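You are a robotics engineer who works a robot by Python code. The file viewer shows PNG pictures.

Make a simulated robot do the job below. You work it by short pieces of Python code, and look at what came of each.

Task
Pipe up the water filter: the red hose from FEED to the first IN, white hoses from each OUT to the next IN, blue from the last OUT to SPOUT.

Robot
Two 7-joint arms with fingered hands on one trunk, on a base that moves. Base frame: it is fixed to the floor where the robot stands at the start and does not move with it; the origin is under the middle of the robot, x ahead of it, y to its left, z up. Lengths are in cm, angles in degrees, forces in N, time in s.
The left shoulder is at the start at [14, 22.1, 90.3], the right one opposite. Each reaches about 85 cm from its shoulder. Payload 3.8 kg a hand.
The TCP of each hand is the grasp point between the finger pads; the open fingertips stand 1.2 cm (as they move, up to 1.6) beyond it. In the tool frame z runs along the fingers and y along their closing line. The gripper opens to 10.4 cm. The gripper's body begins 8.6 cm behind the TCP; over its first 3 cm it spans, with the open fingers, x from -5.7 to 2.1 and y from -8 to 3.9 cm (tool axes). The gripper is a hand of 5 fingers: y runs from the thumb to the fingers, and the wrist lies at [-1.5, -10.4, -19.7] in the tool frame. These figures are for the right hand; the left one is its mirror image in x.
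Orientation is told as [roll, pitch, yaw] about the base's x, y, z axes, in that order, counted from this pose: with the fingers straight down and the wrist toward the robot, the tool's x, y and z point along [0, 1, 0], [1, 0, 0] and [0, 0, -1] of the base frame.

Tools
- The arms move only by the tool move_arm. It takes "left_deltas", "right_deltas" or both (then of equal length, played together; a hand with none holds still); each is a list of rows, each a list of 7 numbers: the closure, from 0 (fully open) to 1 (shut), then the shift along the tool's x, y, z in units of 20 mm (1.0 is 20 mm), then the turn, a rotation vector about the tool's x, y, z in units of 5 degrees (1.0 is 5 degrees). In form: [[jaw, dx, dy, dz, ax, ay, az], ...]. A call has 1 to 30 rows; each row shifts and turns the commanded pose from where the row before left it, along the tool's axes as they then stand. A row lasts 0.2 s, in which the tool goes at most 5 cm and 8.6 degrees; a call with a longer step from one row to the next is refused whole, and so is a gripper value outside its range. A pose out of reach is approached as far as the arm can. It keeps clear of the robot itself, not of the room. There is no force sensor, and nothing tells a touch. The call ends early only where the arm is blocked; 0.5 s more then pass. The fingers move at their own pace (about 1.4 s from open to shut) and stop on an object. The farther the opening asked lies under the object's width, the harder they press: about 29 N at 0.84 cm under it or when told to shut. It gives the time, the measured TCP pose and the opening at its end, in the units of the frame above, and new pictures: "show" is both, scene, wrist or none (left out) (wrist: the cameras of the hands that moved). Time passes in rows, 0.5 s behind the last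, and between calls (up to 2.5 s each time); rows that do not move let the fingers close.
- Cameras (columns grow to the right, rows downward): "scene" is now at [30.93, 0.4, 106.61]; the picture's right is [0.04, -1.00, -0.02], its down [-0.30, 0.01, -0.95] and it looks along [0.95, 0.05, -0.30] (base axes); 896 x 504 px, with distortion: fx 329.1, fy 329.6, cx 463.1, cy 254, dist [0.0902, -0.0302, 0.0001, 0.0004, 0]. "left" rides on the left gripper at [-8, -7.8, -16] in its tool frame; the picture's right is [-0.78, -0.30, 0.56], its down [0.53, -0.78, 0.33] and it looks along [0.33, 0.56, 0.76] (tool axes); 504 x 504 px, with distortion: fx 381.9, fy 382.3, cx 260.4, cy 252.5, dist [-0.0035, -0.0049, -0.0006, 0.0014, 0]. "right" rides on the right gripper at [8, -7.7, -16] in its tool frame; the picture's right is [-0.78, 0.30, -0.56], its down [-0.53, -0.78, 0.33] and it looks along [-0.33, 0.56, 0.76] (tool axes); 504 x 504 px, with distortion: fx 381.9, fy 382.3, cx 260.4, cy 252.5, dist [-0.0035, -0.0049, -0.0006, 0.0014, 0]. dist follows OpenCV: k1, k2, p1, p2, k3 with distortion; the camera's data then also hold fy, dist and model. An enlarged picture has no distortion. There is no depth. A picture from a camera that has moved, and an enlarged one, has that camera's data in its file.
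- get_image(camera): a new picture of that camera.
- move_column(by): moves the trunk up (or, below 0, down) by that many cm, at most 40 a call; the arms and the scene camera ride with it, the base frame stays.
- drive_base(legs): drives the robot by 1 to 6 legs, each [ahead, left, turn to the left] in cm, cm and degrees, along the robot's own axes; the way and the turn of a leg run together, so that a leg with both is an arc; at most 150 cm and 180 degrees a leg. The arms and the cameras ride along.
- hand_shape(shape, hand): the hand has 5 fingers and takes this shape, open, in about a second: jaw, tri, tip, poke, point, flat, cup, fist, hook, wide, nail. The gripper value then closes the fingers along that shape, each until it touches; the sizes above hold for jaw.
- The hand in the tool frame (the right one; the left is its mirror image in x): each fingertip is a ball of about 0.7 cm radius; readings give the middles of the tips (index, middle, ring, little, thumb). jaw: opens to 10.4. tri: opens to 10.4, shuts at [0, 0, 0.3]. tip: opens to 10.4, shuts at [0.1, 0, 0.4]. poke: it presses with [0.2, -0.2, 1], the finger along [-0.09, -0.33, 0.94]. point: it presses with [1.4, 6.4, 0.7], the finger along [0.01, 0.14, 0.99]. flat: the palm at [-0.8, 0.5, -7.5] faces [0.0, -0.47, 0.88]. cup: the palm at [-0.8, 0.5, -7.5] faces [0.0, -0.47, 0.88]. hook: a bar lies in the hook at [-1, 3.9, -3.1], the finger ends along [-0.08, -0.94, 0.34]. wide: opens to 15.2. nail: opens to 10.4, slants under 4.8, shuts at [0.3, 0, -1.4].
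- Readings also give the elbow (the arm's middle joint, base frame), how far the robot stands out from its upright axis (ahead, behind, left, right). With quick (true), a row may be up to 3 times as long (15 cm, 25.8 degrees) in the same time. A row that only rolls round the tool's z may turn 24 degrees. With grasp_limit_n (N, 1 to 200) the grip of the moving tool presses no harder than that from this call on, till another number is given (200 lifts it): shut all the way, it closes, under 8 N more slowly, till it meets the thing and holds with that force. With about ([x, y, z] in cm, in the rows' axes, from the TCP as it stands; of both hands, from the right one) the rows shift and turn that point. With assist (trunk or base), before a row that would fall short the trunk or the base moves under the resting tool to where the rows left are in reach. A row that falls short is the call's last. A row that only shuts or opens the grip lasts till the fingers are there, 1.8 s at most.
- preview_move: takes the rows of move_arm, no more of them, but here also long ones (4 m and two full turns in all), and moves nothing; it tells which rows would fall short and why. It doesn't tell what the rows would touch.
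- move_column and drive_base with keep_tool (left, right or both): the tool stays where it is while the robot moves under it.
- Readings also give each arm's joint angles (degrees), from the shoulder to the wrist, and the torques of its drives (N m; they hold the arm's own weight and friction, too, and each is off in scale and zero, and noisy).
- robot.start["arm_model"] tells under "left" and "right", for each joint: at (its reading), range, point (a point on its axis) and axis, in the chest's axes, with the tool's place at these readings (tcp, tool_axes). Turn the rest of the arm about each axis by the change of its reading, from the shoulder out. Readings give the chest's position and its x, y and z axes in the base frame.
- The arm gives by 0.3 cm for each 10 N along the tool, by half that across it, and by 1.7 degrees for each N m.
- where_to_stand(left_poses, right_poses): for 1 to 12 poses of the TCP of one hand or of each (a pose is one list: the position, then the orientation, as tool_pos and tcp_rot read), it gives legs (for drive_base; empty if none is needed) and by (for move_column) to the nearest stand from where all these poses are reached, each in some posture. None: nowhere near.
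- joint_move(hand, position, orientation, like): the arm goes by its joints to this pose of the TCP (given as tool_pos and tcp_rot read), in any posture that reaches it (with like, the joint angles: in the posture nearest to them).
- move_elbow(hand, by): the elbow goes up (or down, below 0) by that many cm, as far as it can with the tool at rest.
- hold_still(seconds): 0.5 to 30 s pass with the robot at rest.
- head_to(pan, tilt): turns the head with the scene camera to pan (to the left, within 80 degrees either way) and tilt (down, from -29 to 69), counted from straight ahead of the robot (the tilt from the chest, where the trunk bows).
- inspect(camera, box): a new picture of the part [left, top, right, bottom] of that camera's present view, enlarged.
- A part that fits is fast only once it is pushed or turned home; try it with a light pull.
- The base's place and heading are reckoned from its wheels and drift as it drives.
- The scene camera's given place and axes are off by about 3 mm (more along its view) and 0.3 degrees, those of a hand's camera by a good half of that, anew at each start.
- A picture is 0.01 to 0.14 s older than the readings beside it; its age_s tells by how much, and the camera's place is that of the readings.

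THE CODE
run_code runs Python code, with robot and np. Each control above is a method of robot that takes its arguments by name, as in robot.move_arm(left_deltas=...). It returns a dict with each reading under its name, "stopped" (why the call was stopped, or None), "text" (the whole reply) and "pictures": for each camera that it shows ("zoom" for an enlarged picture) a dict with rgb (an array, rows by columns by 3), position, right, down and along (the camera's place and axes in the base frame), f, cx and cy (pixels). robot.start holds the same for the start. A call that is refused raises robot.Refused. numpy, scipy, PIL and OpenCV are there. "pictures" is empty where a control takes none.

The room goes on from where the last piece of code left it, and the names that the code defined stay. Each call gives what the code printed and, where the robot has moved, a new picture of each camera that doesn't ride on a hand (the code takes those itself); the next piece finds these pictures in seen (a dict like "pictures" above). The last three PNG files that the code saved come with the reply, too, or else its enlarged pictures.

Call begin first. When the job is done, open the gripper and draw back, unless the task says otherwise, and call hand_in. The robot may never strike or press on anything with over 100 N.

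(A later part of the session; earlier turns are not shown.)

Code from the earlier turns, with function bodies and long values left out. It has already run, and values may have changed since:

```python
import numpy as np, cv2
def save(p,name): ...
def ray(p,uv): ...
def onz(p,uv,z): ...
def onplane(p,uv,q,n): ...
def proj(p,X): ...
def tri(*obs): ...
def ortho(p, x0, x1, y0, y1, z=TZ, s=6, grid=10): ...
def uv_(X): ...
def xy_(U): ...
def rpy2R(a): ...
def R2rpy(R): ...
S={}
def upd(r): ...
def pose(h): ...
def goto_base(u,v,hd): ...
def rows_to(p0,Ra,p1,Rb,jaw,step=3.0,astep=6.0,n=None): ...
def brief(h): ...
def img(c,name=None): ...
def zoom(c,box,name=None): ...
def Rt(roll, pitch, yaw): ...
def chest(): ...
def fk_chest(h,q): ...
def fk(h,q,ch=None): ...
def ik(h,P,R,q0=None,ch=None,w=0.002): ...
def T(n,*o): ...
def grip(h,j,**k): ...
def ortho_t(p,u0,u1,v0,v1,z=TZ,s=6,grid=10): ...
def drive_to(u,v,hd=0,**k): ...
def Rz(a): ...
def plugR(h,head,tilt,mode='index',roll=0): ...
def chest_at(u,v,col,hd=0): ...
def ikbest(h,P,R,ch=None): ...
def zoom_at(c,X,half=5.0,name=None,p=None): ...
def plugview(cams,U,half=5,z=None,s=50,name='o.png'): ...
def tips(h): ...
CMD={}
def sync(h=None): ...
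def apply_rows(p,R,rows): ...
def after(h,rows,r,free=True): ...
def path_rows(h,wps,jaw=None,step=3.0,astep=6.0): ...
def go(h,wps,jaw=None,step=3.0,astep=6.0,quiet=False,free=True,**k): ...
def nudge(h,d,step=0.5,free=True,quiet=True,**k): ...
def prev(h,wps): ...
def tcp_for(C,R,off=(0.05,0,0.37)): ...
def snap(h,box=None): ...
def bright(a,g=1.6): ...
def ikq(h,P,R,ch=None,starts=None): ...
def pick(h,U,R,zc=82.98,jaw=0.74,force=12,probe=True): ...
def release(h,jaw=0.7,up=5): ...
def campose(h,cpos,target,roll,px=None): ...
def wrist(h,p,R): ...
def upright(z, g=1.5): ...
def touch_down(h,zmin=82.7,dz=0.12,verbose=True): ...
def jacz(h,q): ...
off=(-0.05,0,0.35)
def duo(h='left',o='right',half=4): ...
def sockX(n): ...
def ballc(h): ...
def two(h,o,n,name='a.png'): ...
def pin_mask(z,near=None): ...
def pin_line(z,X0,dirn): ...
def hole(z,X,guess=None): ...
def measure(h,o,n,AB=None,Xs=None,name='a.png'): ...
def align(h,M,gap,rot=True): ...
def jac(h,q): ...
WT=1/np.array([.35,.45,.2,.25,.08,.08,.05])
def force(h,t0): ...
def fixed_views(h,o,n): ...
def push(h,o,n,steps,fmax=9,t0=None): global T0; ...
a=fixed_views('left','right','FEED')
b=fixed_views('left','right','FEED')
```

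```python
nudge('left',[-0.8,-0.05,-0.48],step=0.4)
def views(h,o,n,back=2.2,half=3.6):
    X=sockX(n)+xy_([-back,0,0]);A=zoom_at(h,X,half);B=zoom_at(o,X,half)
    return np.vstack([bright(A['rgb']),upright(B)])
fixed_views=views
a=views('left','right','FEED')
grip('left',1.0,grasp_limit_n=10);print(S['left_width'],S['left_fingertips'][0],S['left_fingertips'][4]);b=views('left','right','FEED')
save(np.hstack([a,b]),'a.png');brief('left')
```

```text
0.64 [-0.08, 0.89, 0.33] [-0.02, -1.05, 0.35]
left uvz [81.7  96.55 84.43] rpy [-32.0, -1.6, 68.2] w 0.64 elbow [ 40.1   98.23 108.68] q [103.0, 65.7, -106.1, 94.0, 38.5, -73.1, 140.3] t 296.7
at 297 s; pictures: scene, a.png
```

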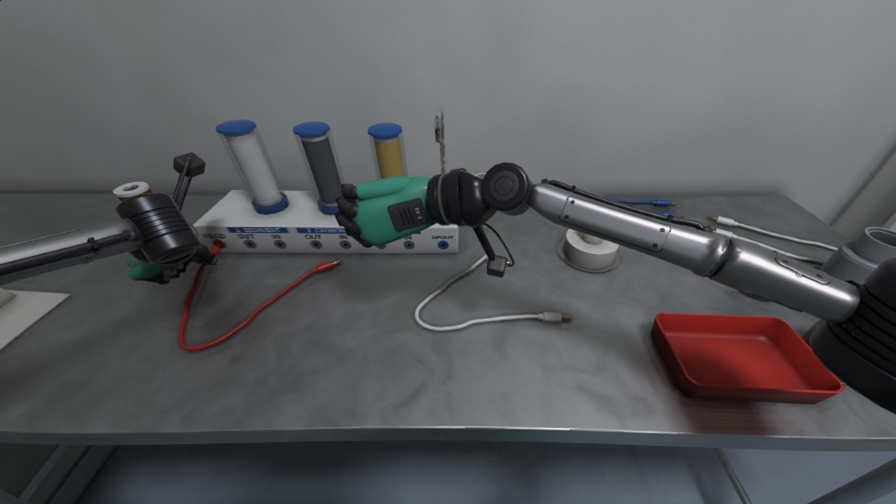

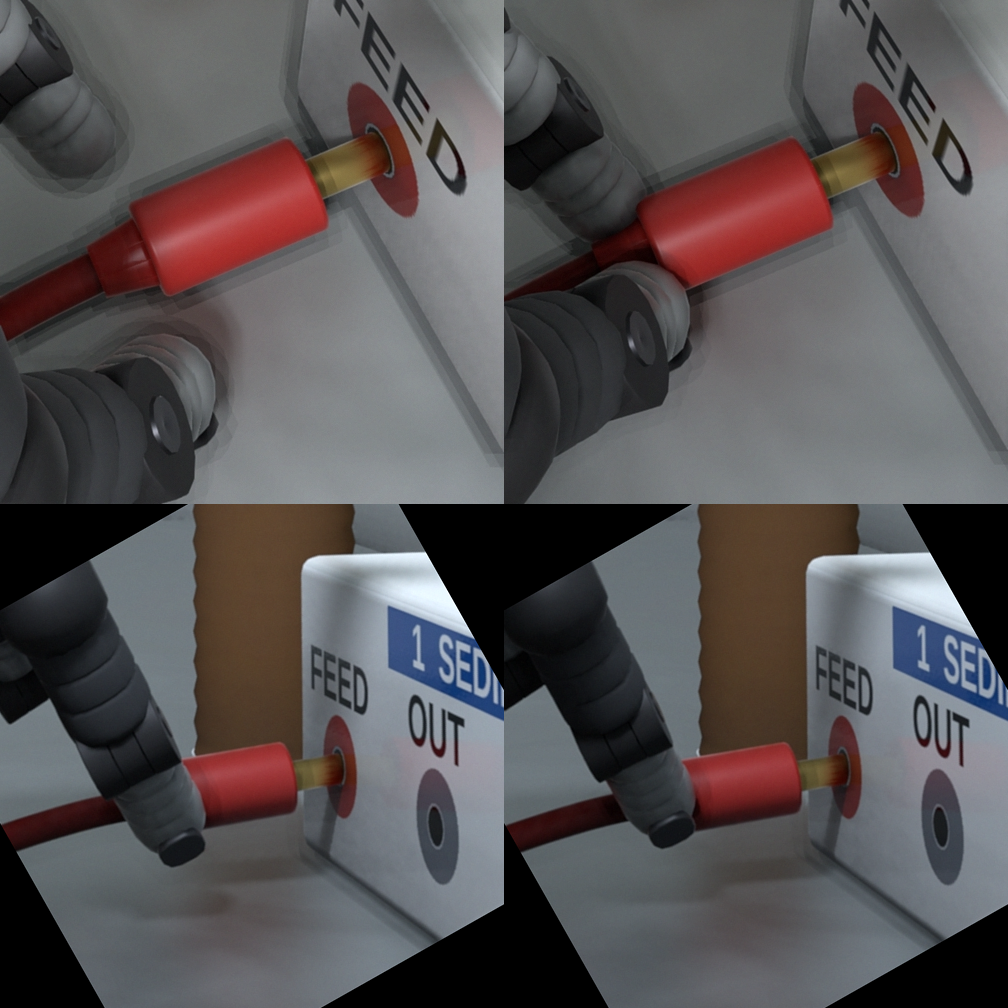

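```python
T0=np.array(S['left_joint torques'])
nudge('left',[0,0,0.3],step=0.15,free=False)
push('left','right','FEED',[0.2,0.2,0.25,0.25],fmax=12,t0=T0)
```

```text
cmd [81.83 96.54 84.71] meas [81.75 96.56 84.61] F [ 1.01 -0.17  0.39] w 0.62 [-0.08, 0.89, 0.33] [-0.02, -1.05, 0.35]
cmd [82.03 96.54 84.71] meas [81.95 96.57 84.55] F [ 2.72 -0.14  0.66] w 0.61 [-0.08, 0.89, 0.33] [-0.02, -1.05, 0.35]
cmd [82.28 96.54 84.71] meas [82.11 96.6  84.73] F [3.31 0.19 0.16] w 0.61 [-0.08, 0.89, 0.33] [-0.02, -1.05, 0.35]
cmd [82.53 96.54 84.71] meas [82.25 96.73 84.72] F [4.15 0.23 0.06] w 0.61 [-0.08, 0.89, 0.33] [-0.02, -1.04, 0.15]
at 301 s; pictures: scene, a.png
```

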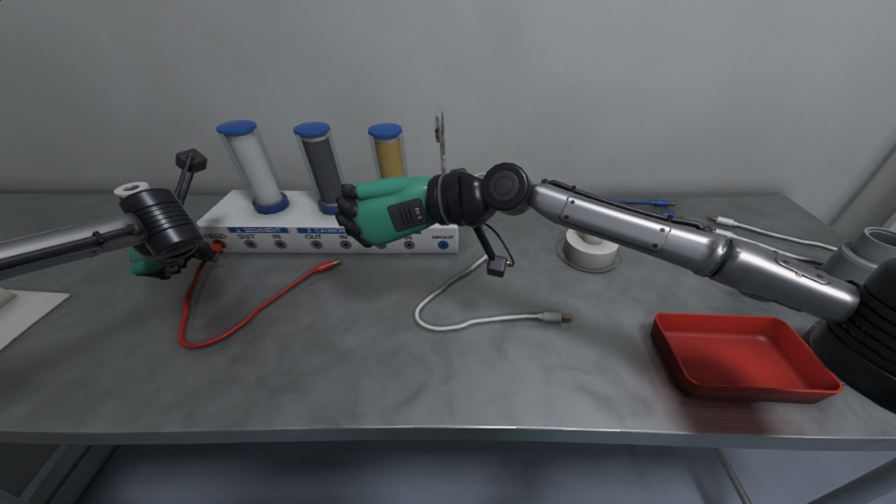

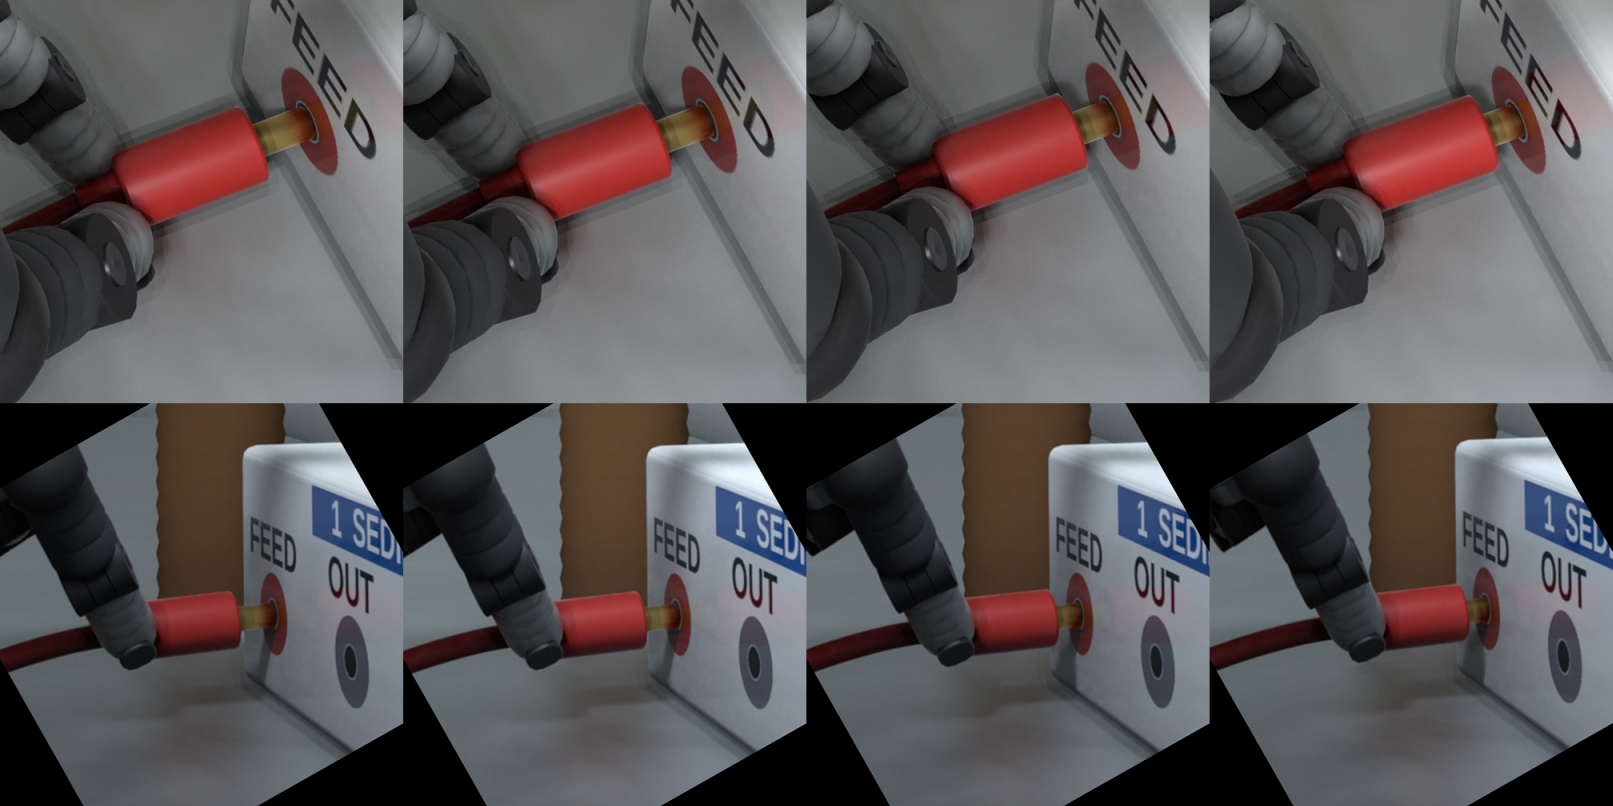

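```python
push('left','right','FEED',[0.25,0.25,0.25,0.25],fmax=12,t0=T0)
```

```text
cmd [82.78 96.54 84.71] meas [82.44 96.7  84.73] F [7.38 0.28 0.8 ] w 0.61 [-0.08, 0.89, 0.33] [0.13, -1.15, 0.18]
cmd [83.03 96.54 84.71] meas [82.56 96.65 84.85] F [9.57 0.46 1.52] w 0.61 [-0.08, 0.89, 0.33] [0.13, -1.15, 0.18]
cmd [83.28 96.54 84.71] meas [82.87 96.78 84.86] F [ 7.51  1.05 -2.26] w 0.64 [0.01, 1.01, 0.47] [0.52, -1.08, 0.14]
cmd [83.53 96.54 84.71] meas [83.04 96.59 84.93] F [ 9.77  1.25 -2.27] w 0.45 [-0.27, 0.86, 0.37] [0.69, -1.09, 0.2]
at 304 s; pictures: scene, a.png
```

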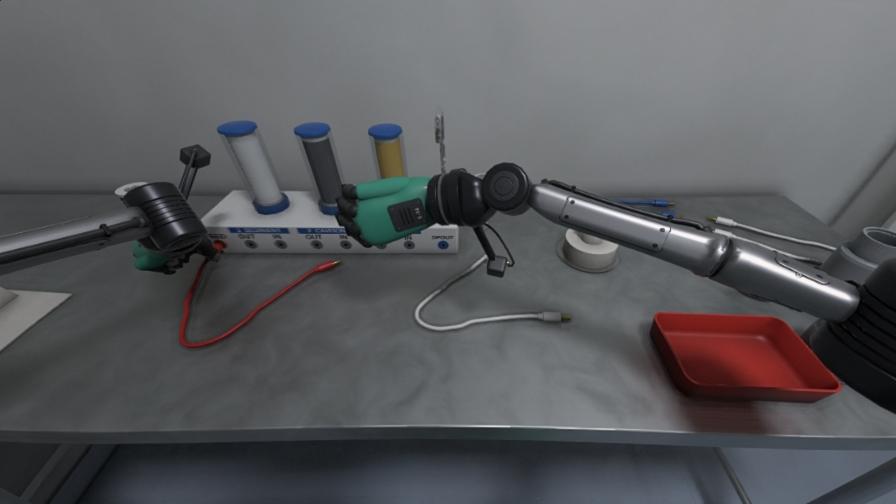

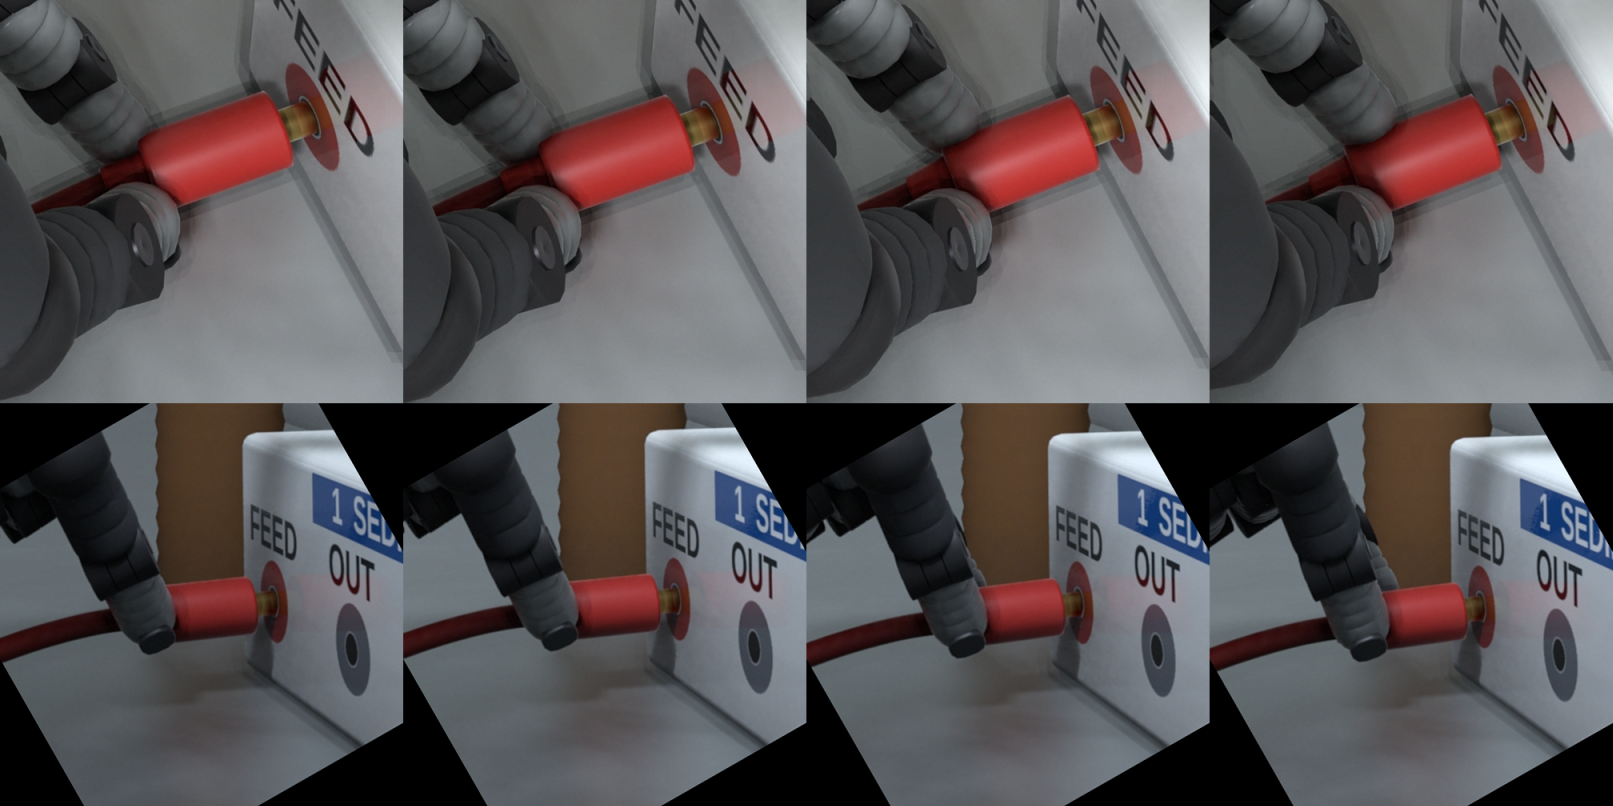

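```python
nudge('left',[-0.9,0,0],step=0.3,free=False)
grip('left',0.76)
RP=plugR('left',-1,48,roll=2)
C=xy_([82.3,96.55,84.33])
print(prev('left',[(tcp_for(C,RP,off),RP)]))
go('left',[(tcp_for(C,RP,off),RP)],step=0.5,astep=3)
a=views('left','right','FEED')
grip('left',1.0,grasp_limit_n=20);print(S['left_width'],S['left_fingertips'][0],S['left_fingertips'][4]);b=views('left','right','FEED')
save(np.hstack([a,b]),'a.png');img('right','r.png')
```

```text
every row is in reach
left uvz [82.13 96.65 84.63] rpy [-48.2, -2.1, 69.9] w 2.79 elbow [ 38.19  99.24 107.45] q [99.3, 69.5, -107.6, 99.8, 21.7, -68.3, 160.5] t 307.8
0.48 [-0.16, 0.95, 0.42] [0.08, -0.97, 0.29]
at 310 s; pictures: scene, a.png, r.png
```

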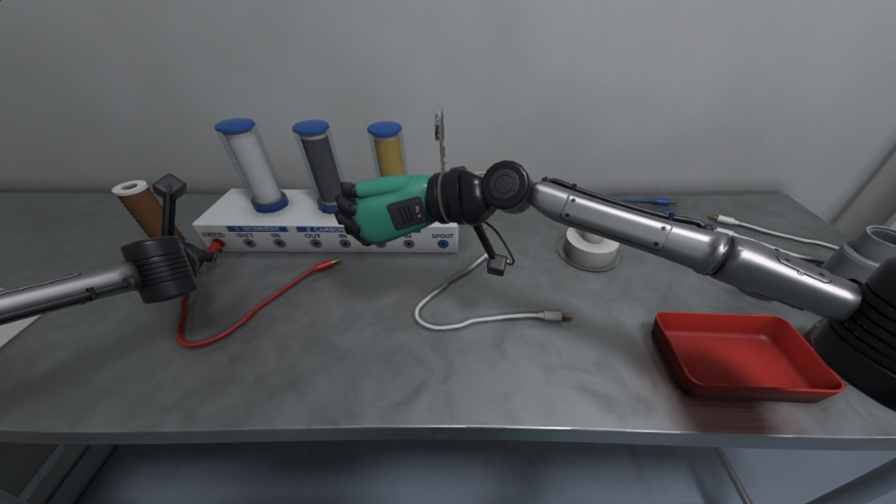

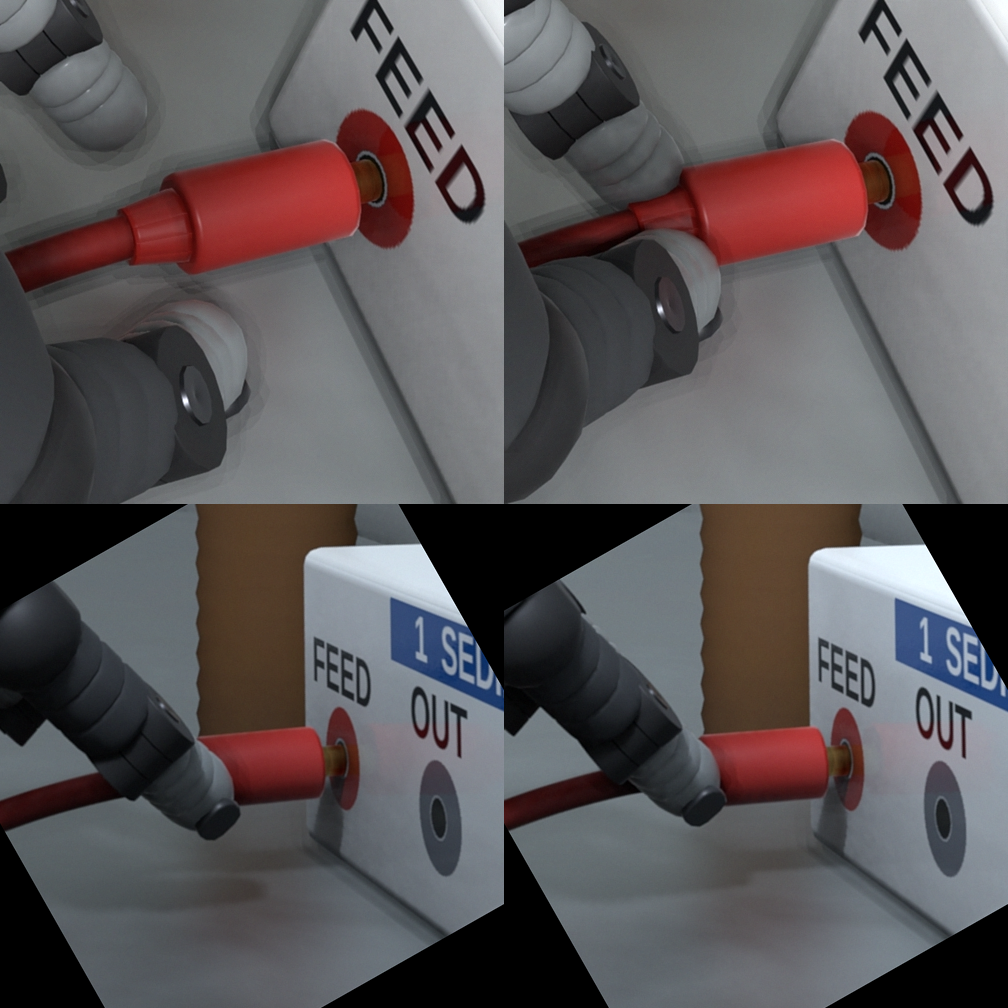

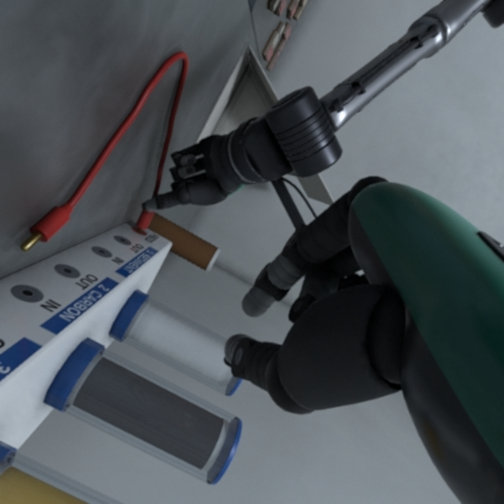

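```python
def push(h,o,n,steps,fmax=9,t0=None,bias=(0,0)):
    global T0
    if t0 is None: T0=np.array(S[h+'_joint torques'])
    ims=[]
    for d in steps:
        nudge(h,[d,bias[0]*d,bias[1]*d],step=0.15,free=False);F=force(h,T0)
        print('cmd',uv_(CMD[h][0]),'meas',uv_(pose(h)[0]),'F',F,'w',S[h+'_width'],S[h+'_fingertips'][0],S[h+'_fingertips'][4])
        ims.append(views(h,o,n))
        if F[0]>fmax: break
    im=np.hstack(ims[-4:]);save(cv2.resize(im,None,fx=.8,fy=.8,interpolation=cv2.INTER_AREA),'a.png')
push('left','right','FEED',[0.4,0.3,0.25,0.25],fmax=16,bias=(-0.1,-0.15))
```

```text
cmd [82.43 96.53 84.49] meas [82.2  96.74 84.67] F [ 1.22 -1.46 -1.43] w 0.43 [-0.43, 0.63, 0.38] [0.06, -1.08, 0.3]
cmd [82.73 96.5  84.44] meas [82.41 96.64 84.53] F [ 4.97 -1.17 -1.42] w 0.47 [-0.08, 0.73, 0.4] [0.3, -1.12, 0.34]
cmd [82.98 96.47 84.41] meas [82.42 96.65 84.51] F [ 7.81 -0.98 -1.53] w 0.42 [-0.08, 0.73, 0.4] [0.3, -1.12, 0.34]
cmd [83.23 96.45 84.37] meas [82.37 96.78 84.59] F [13.37 -0.29 -1.3 ] w 0.29 [-0.08, 0.73, 0.4] [0.25, -1.15, 0.34]
at 313 s; pictures: scene, a.png
```

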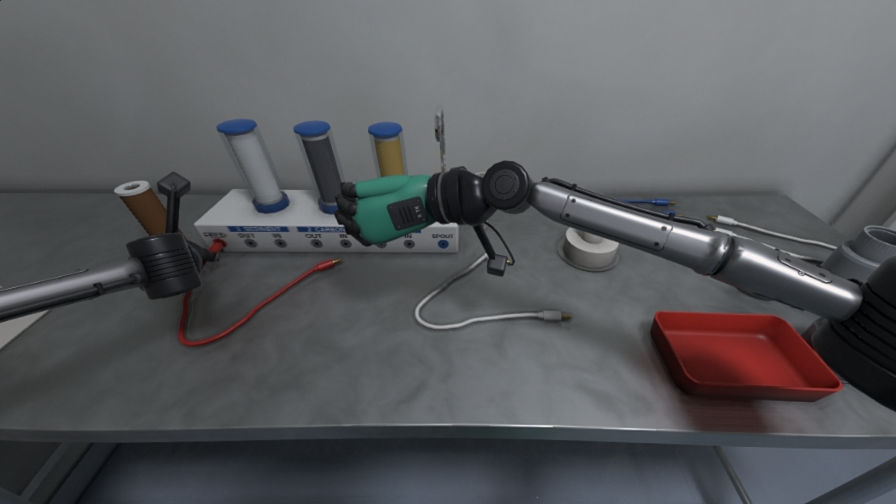

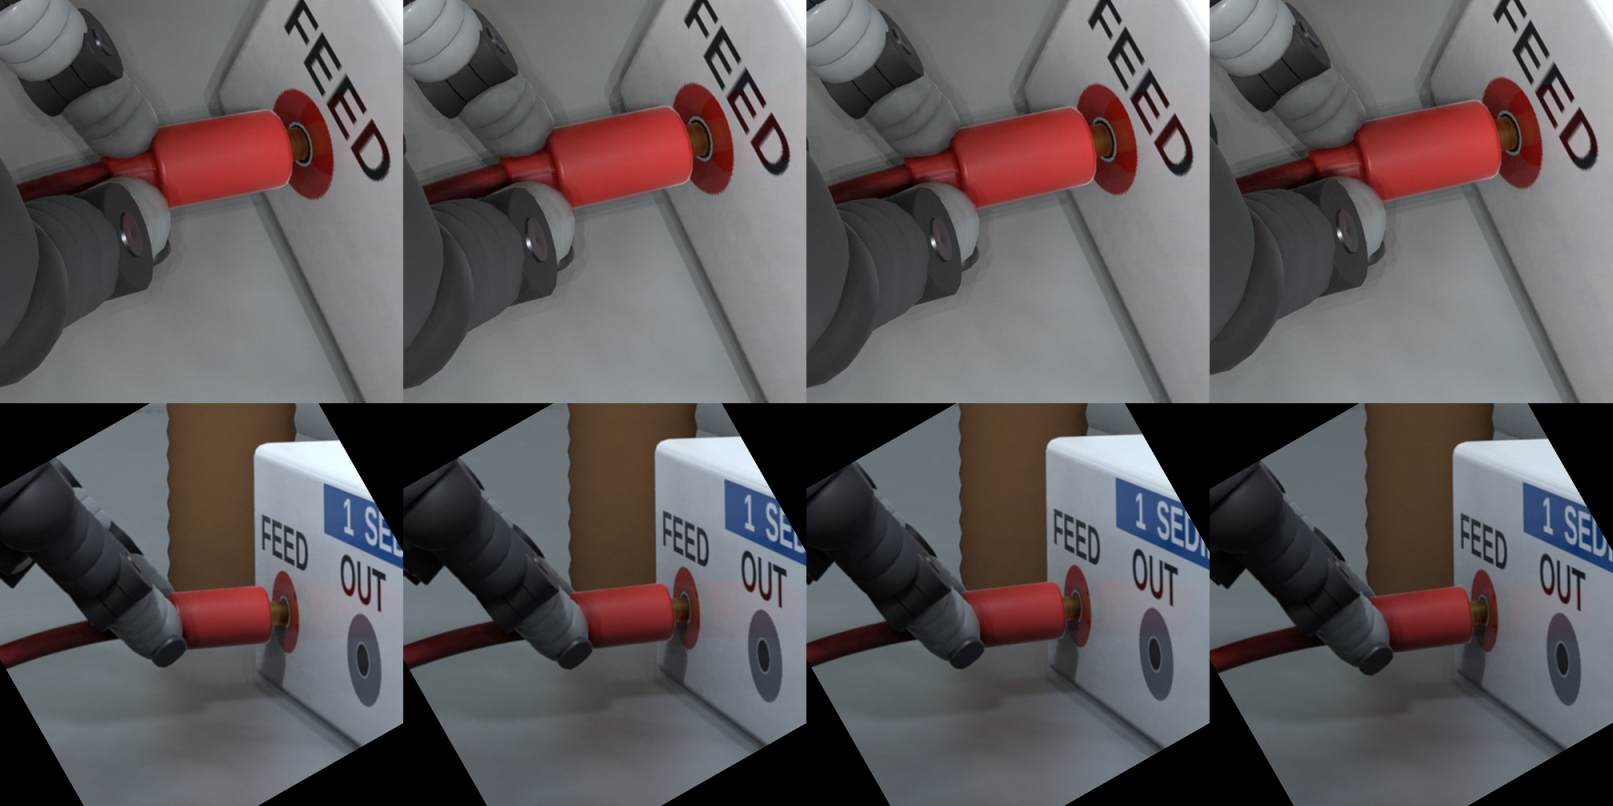

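```python
ims=[]
for d in([0,0,0.2],[0,-0.2,0],[0,0,-0.2],[0.2,0.1,0.1]):
    nudge('left',d,step=0.1,free=False);print(uv_(CMD['left'][0]),uv_(pose('left')[0]),force('left',T0),S['left_fingertips'][0],S['left_fingertips'][4]);ims.append(views('left','right','FEED'))
save(cv2.resize(np.hstack(ims),None,fx=.8,fy=.8,interpolation=cv2.INTER_AREA),'a.png')
```

```text
[83.23 96.45 84.57] [82.38 96.77 84.63] [13.59 -0.29  0.2 ] [-0.08, 0.73, 0.4] [0.25, -1.15, 0.34]
[83.23 96.25 84.57] [82.44 96.67 84.68] [11.83 -2.33  1.06] [-0.09, 0.77, 0.39] [0.25, -1.15, 0.34]
[83.23 96.25 84.37] [82.44 96.63 84.63] [11.69 -2.29 -1.81] [-0.09, 0.77, 0.39] [0.26, -1.09, 0.35]
[83.43 96.35 84.47] [82.41 96.69 84.53] [16.61 -0.14 -0.71] [-0.09, 0.77, 0.39] [0.29, -1.2, 0.27]
at 317 s; pictures: scene, a.png
```

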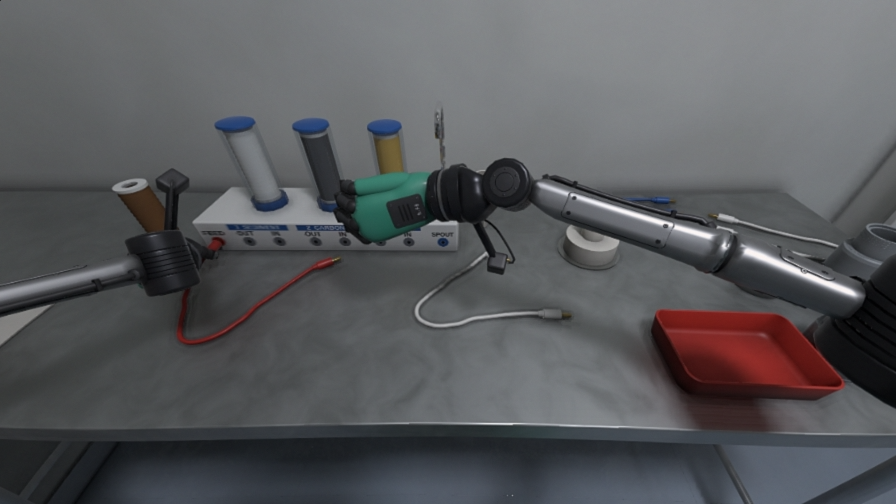

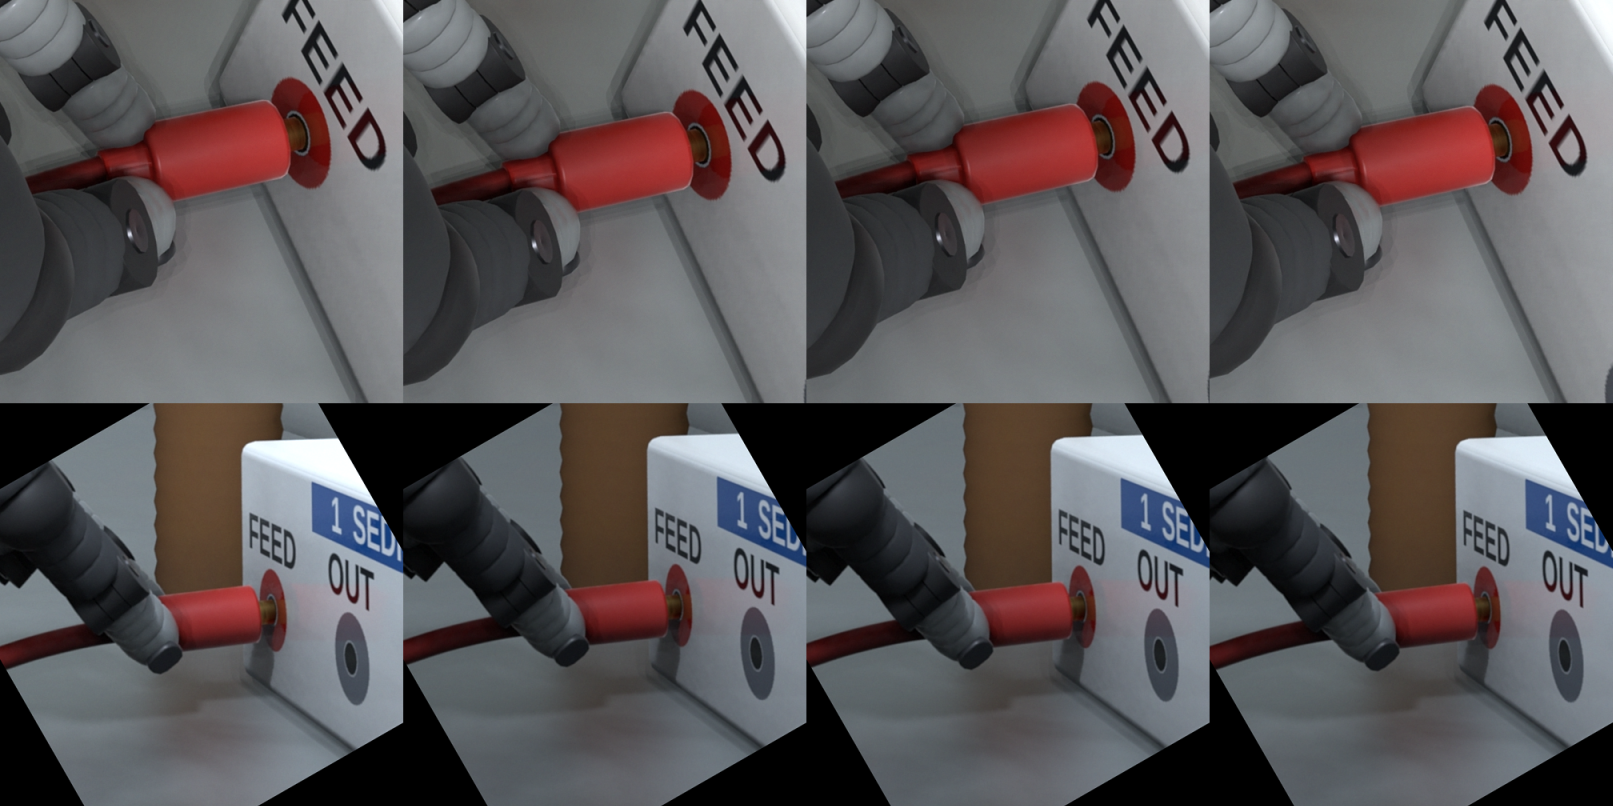

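```python
push('left','right','FEED',[0.2,0.2,0.2],fmax=24,t0=T0,bias=(-0.2,-0.1))
```

```text
cmd [83.63 96.31 84.45] meas [82.48 96.65 84.64] F [18.57 -0.7  -0.06] w 0.29 [-0.09, 0.77, 0.39] [0.29, -1.2, 0.27]
cmd [83.83 96.27 84.43] meas [83.16 96.49 84.76] F [12.05 -0.95 -2.66] w 0.23 [-0.09, 1.09, 0.49] [0.61, -1.09, 0.27]
cmd [84.03 96.23 84.41] meas [83.16 96.52 84.72] F [13.18 -0.34 -2.4 ] w 0.26 [-0.27, 1.04, 0.49] [0.63, -1.14, 0.19]
at 319 s; pictures: scene, a.png
```

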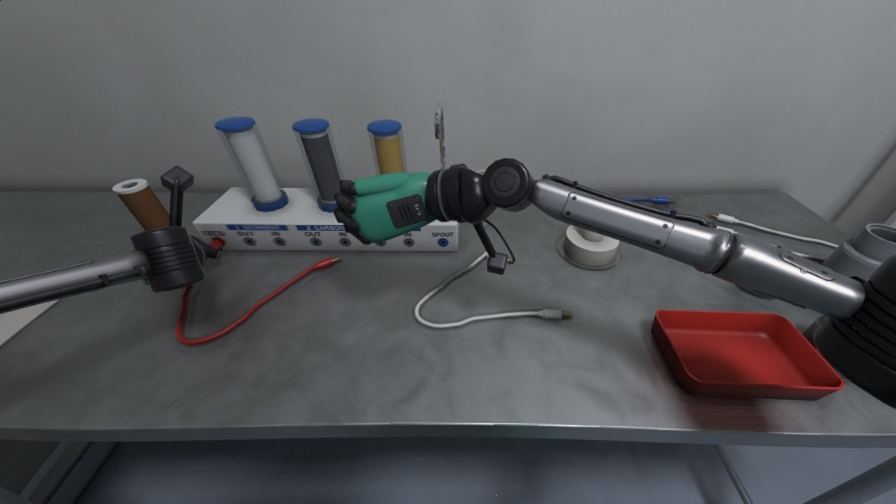

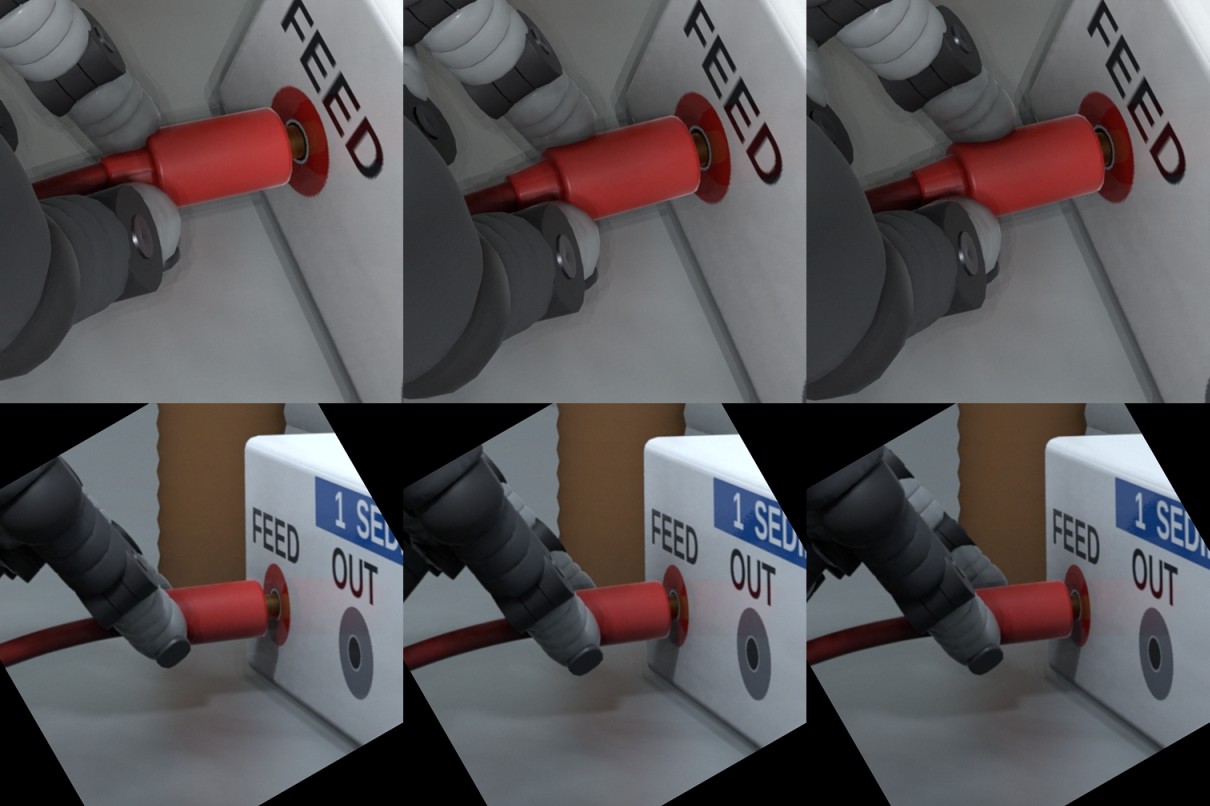

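```python
nudge('left',[-0.8,0.2,0.15],step=0.3,free=False)
grip('left',0.76)
RP=plugR('left',-1,48,roll=-4)
C=xy_([82.3,96.55,84.25])
go('left',[(tcp_for(C,RP,off),RP)],step=0.5,astep=3)
A=zoom_at('left',sockX('FEED')+xy_([-1,0.9,-0.4]),2.0);B=zoom_at('right',sockX('FEED')+xy_([-1,0.9,-0.4]),2.0)
save(np.hstack([bright(A['rgb']),upright(B)]),'a.png');print(B['f'],np.linalg.norm(B['position']-sockX('FEED')))
```

```text
left uvz [82.02 96.7  84.43] rpy [-47.9, 3.9, 69.9] w 2.55 elbow [ 37.64  99.43 107.87] q [101.8, 71.2, -108.2, 99.7, 27.6, -64.4, 159.8] t 322.7
2281.8 51.73889578425951
at 323 s; pictures: scene, a.png
```

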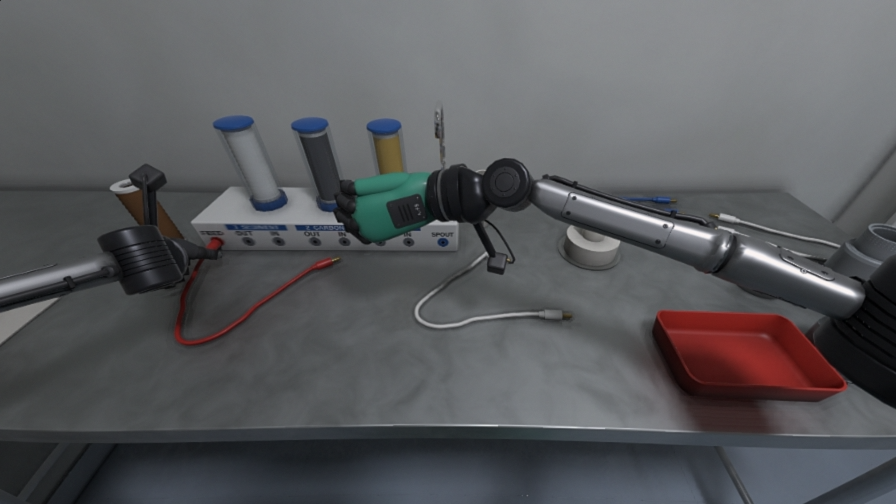

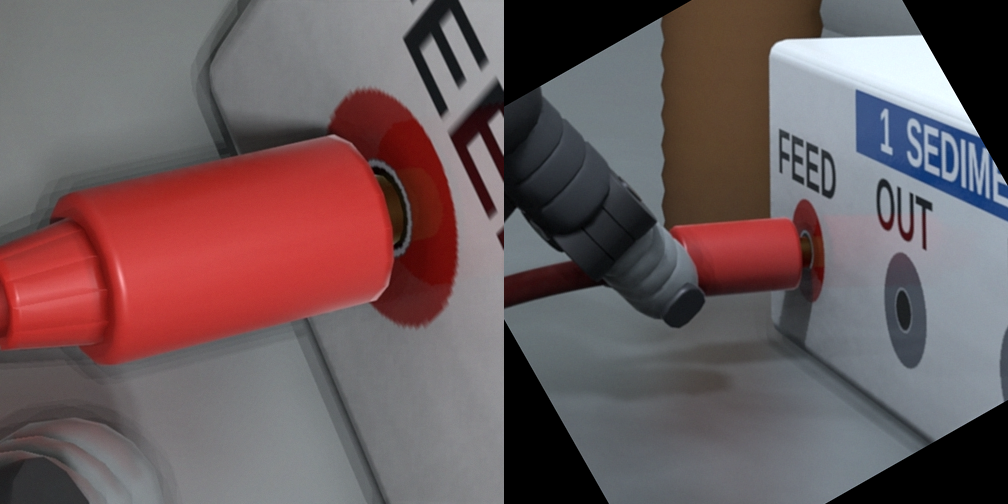

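```python
nudge('left',[0.1,-0.1,0])
grip('left',1.0,grasp_limit_n=200);print(S['left_width'],S['left_fingertips'][0],S['left_fingertips'][4])
push('left','right','FEED',[0.7,0.4,0.3,0.3],fmax=24,bias=(-0.12,-0.1))
```

```text
0.02 [-0.14, 0.71, 0.51] [-0.02, -1.01, 0.27]
cmd [82.83 96.4  84.36] meas [82.27 96.69 84.33] F [7.74 0.4  0.7 ] w 0.02 [-0.14, 0.71, 0.51] [-0.02, -1.01, 0.27]
cmd [83.23 96.36 84.32] meas [82.6  96.52 84.44] F [9.16 0.37 1.09] w 0.02 [-0.14, 0.71, 0.51] [-0.02, -1.01, 0.27]
cmd [83.53 96.32 84.29] meas [82.71 96.52 84.44] F [11.23  0.16  2.09] w 0.02 [-0.15, 0.76, 0.5] [0.11, -0.86, 0.2]
cmd [83.83 96.28 84.26] meas [82.82 96.45 84.31] F [16.73  1.74 -0.11] w 0.02 [-0.15, 0.76, 0.5] [0.11, -0.86, 0.21]
at 329 s; pictures: scene, a.png
```

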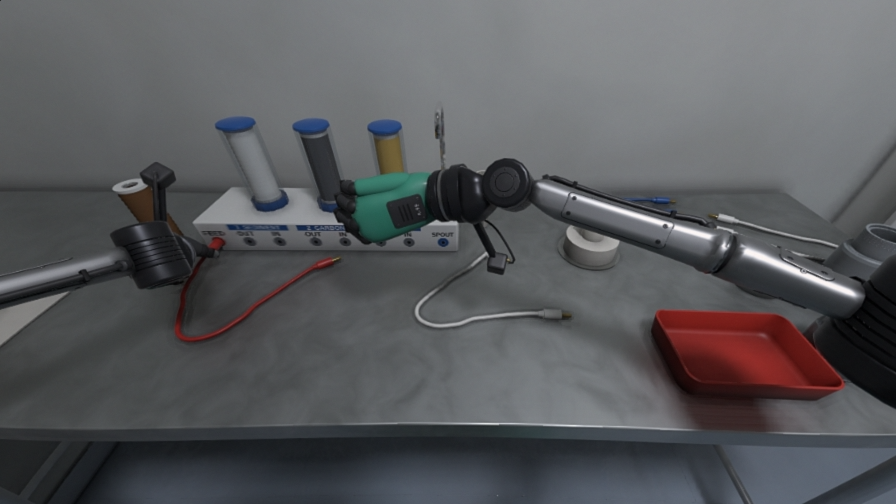

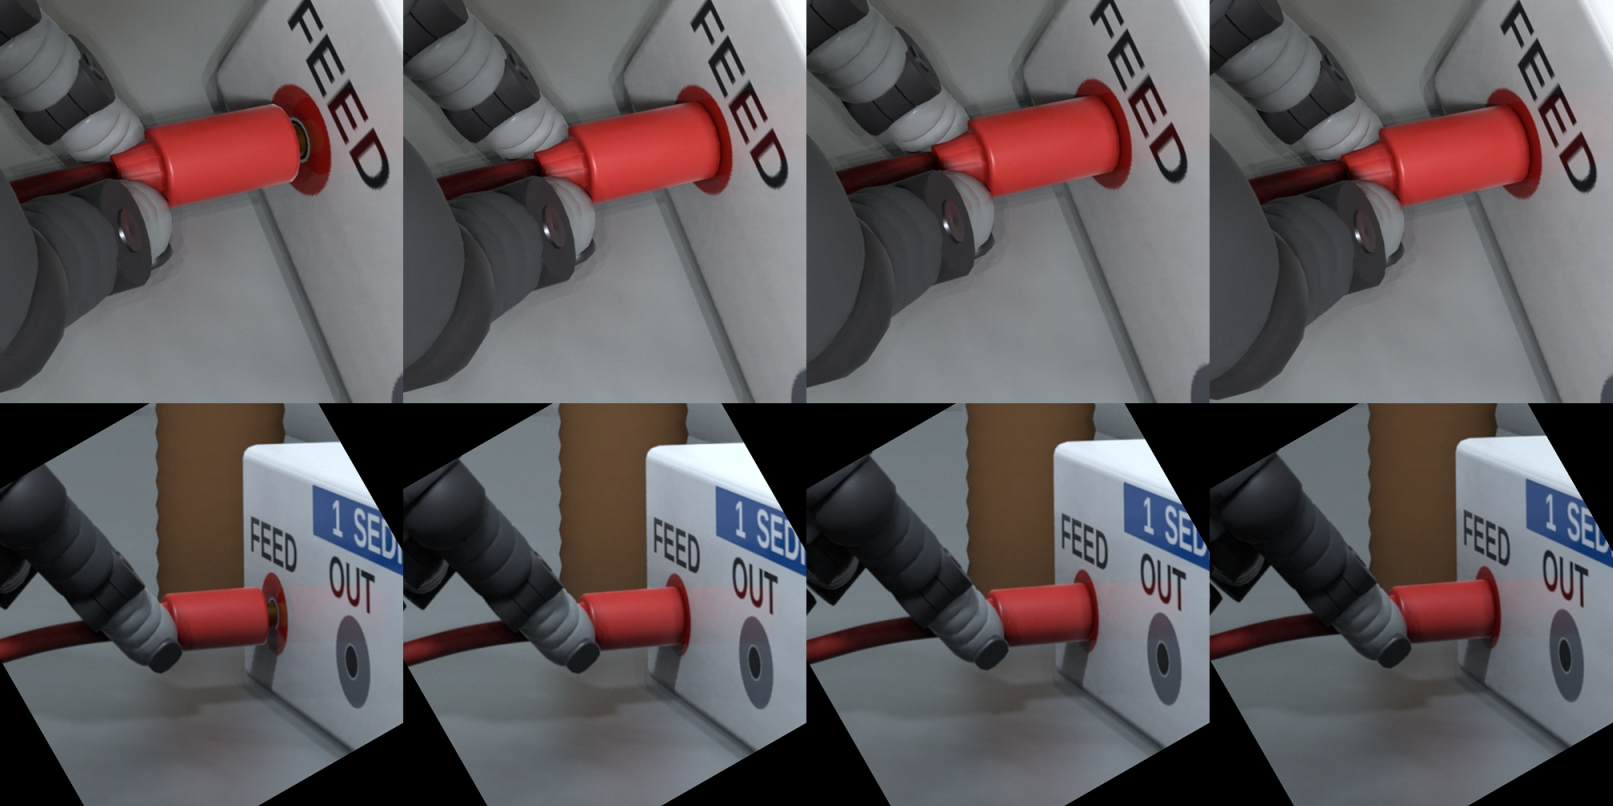

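```python
nudge('left',[-1.1,0.2,0.15],step=0.3,free=False)
grip('left',0.74)
C=xy_([84.3,96.55,84.3])
go('left',[(tcp_for(C,RP,off),RP)],step=0.5)
grip('left',1.0,grasp_limit_n=12);T0=np.array(S['left_joint torques'])
push('left','right','FEED',[-0.15,-0.15],fmax=24)
```

```text
left uvz [84.02 96.67 84.6 ] rpy [-47.8, 3.9, 70.0] w 2.89 elbow [ 39.21  99.04 107.4 ] q [100.6, 67.8, -106.6, 94.9, 28.8, -63.3, 158.6] t 332.3
cmd [83.86 96.59 84.52] meas [84.11 96.66 84.32] F [-0.94  0.64 -0.13] w 1.06 [-0.21, 1.2, 0.34] [-0.04, -1.45, 0.29]
cmd [83.71 96.59 84.52] meas [84.13 96.65 84.35] F [-4.12  0.14 -0.84] w 1.14 [0.0, 0.96, 0.29] [-0.04, -1.45, 0.29]
at 336 s; pictures: scene, a.png
```

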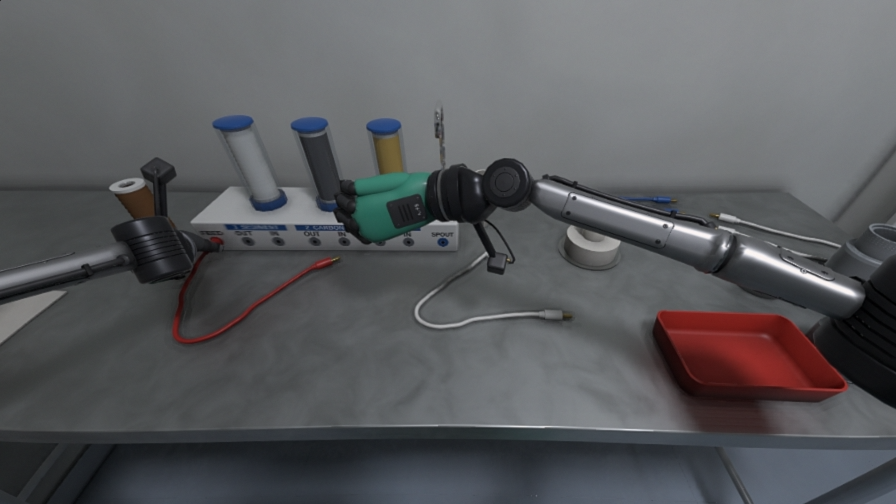

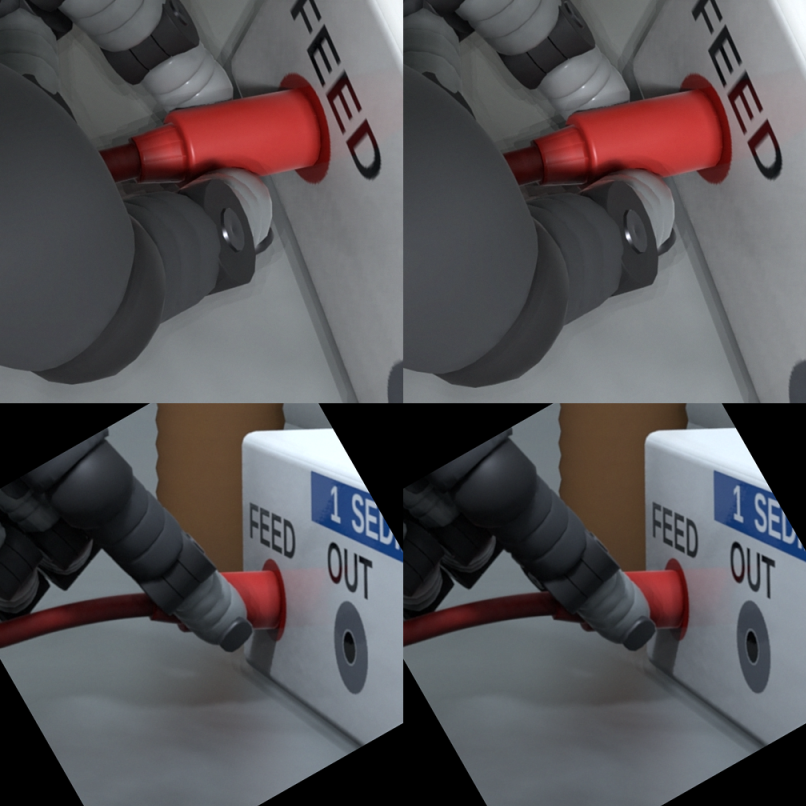

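```python
nudge('left',[0.3,0,0],free=False)
grip('left',0.72)
nudge('left',[-2,0,5],step=1.2)
OBS=campose('right',xy_([68,32,96]),xy_([82,80,85]),-120,(150,220))
print(uv_(OBS[0]),prev('right',[OBS]))
go('right',[OBS])
RB=plugR('left',-45,35)
go('left',[(xy_([76,82,93]),RB),(xy_([79,77,89]),RB)])
X=xy_([81,75,83.5]);A=zoom_at('left',X,4);B=zoom_at('right',X,4);Cc=zoom_at('scene',X,4)
save(np.hstack([bright(A['rgb']),bright(B['rgb'])]),'a.png');save(Cc,'b.png')
```

```text
[75.32 49.84 98.72] every row is in reach
right uvz [75.22 49.92 98.75] rpy [-74.8, 5.4, 114.0] w 0.93 elbow [ 45.04   7.25 101.46] q [76.2, 52.1, -63.4, 105.6, 127.5, -39.2, -137.7] t 340.7
left uvz [79.06 77.   89.02] rpy [-35.0, 0.2, 26.0] w 3.0 elbow [ 37.69  99.54 109.43] q [106.8, 70.4, -103.8, 116.2, 41.1, -56.4, 120.4] t 343.4
at 343 s; pictures: scene, a.png, b.png
```

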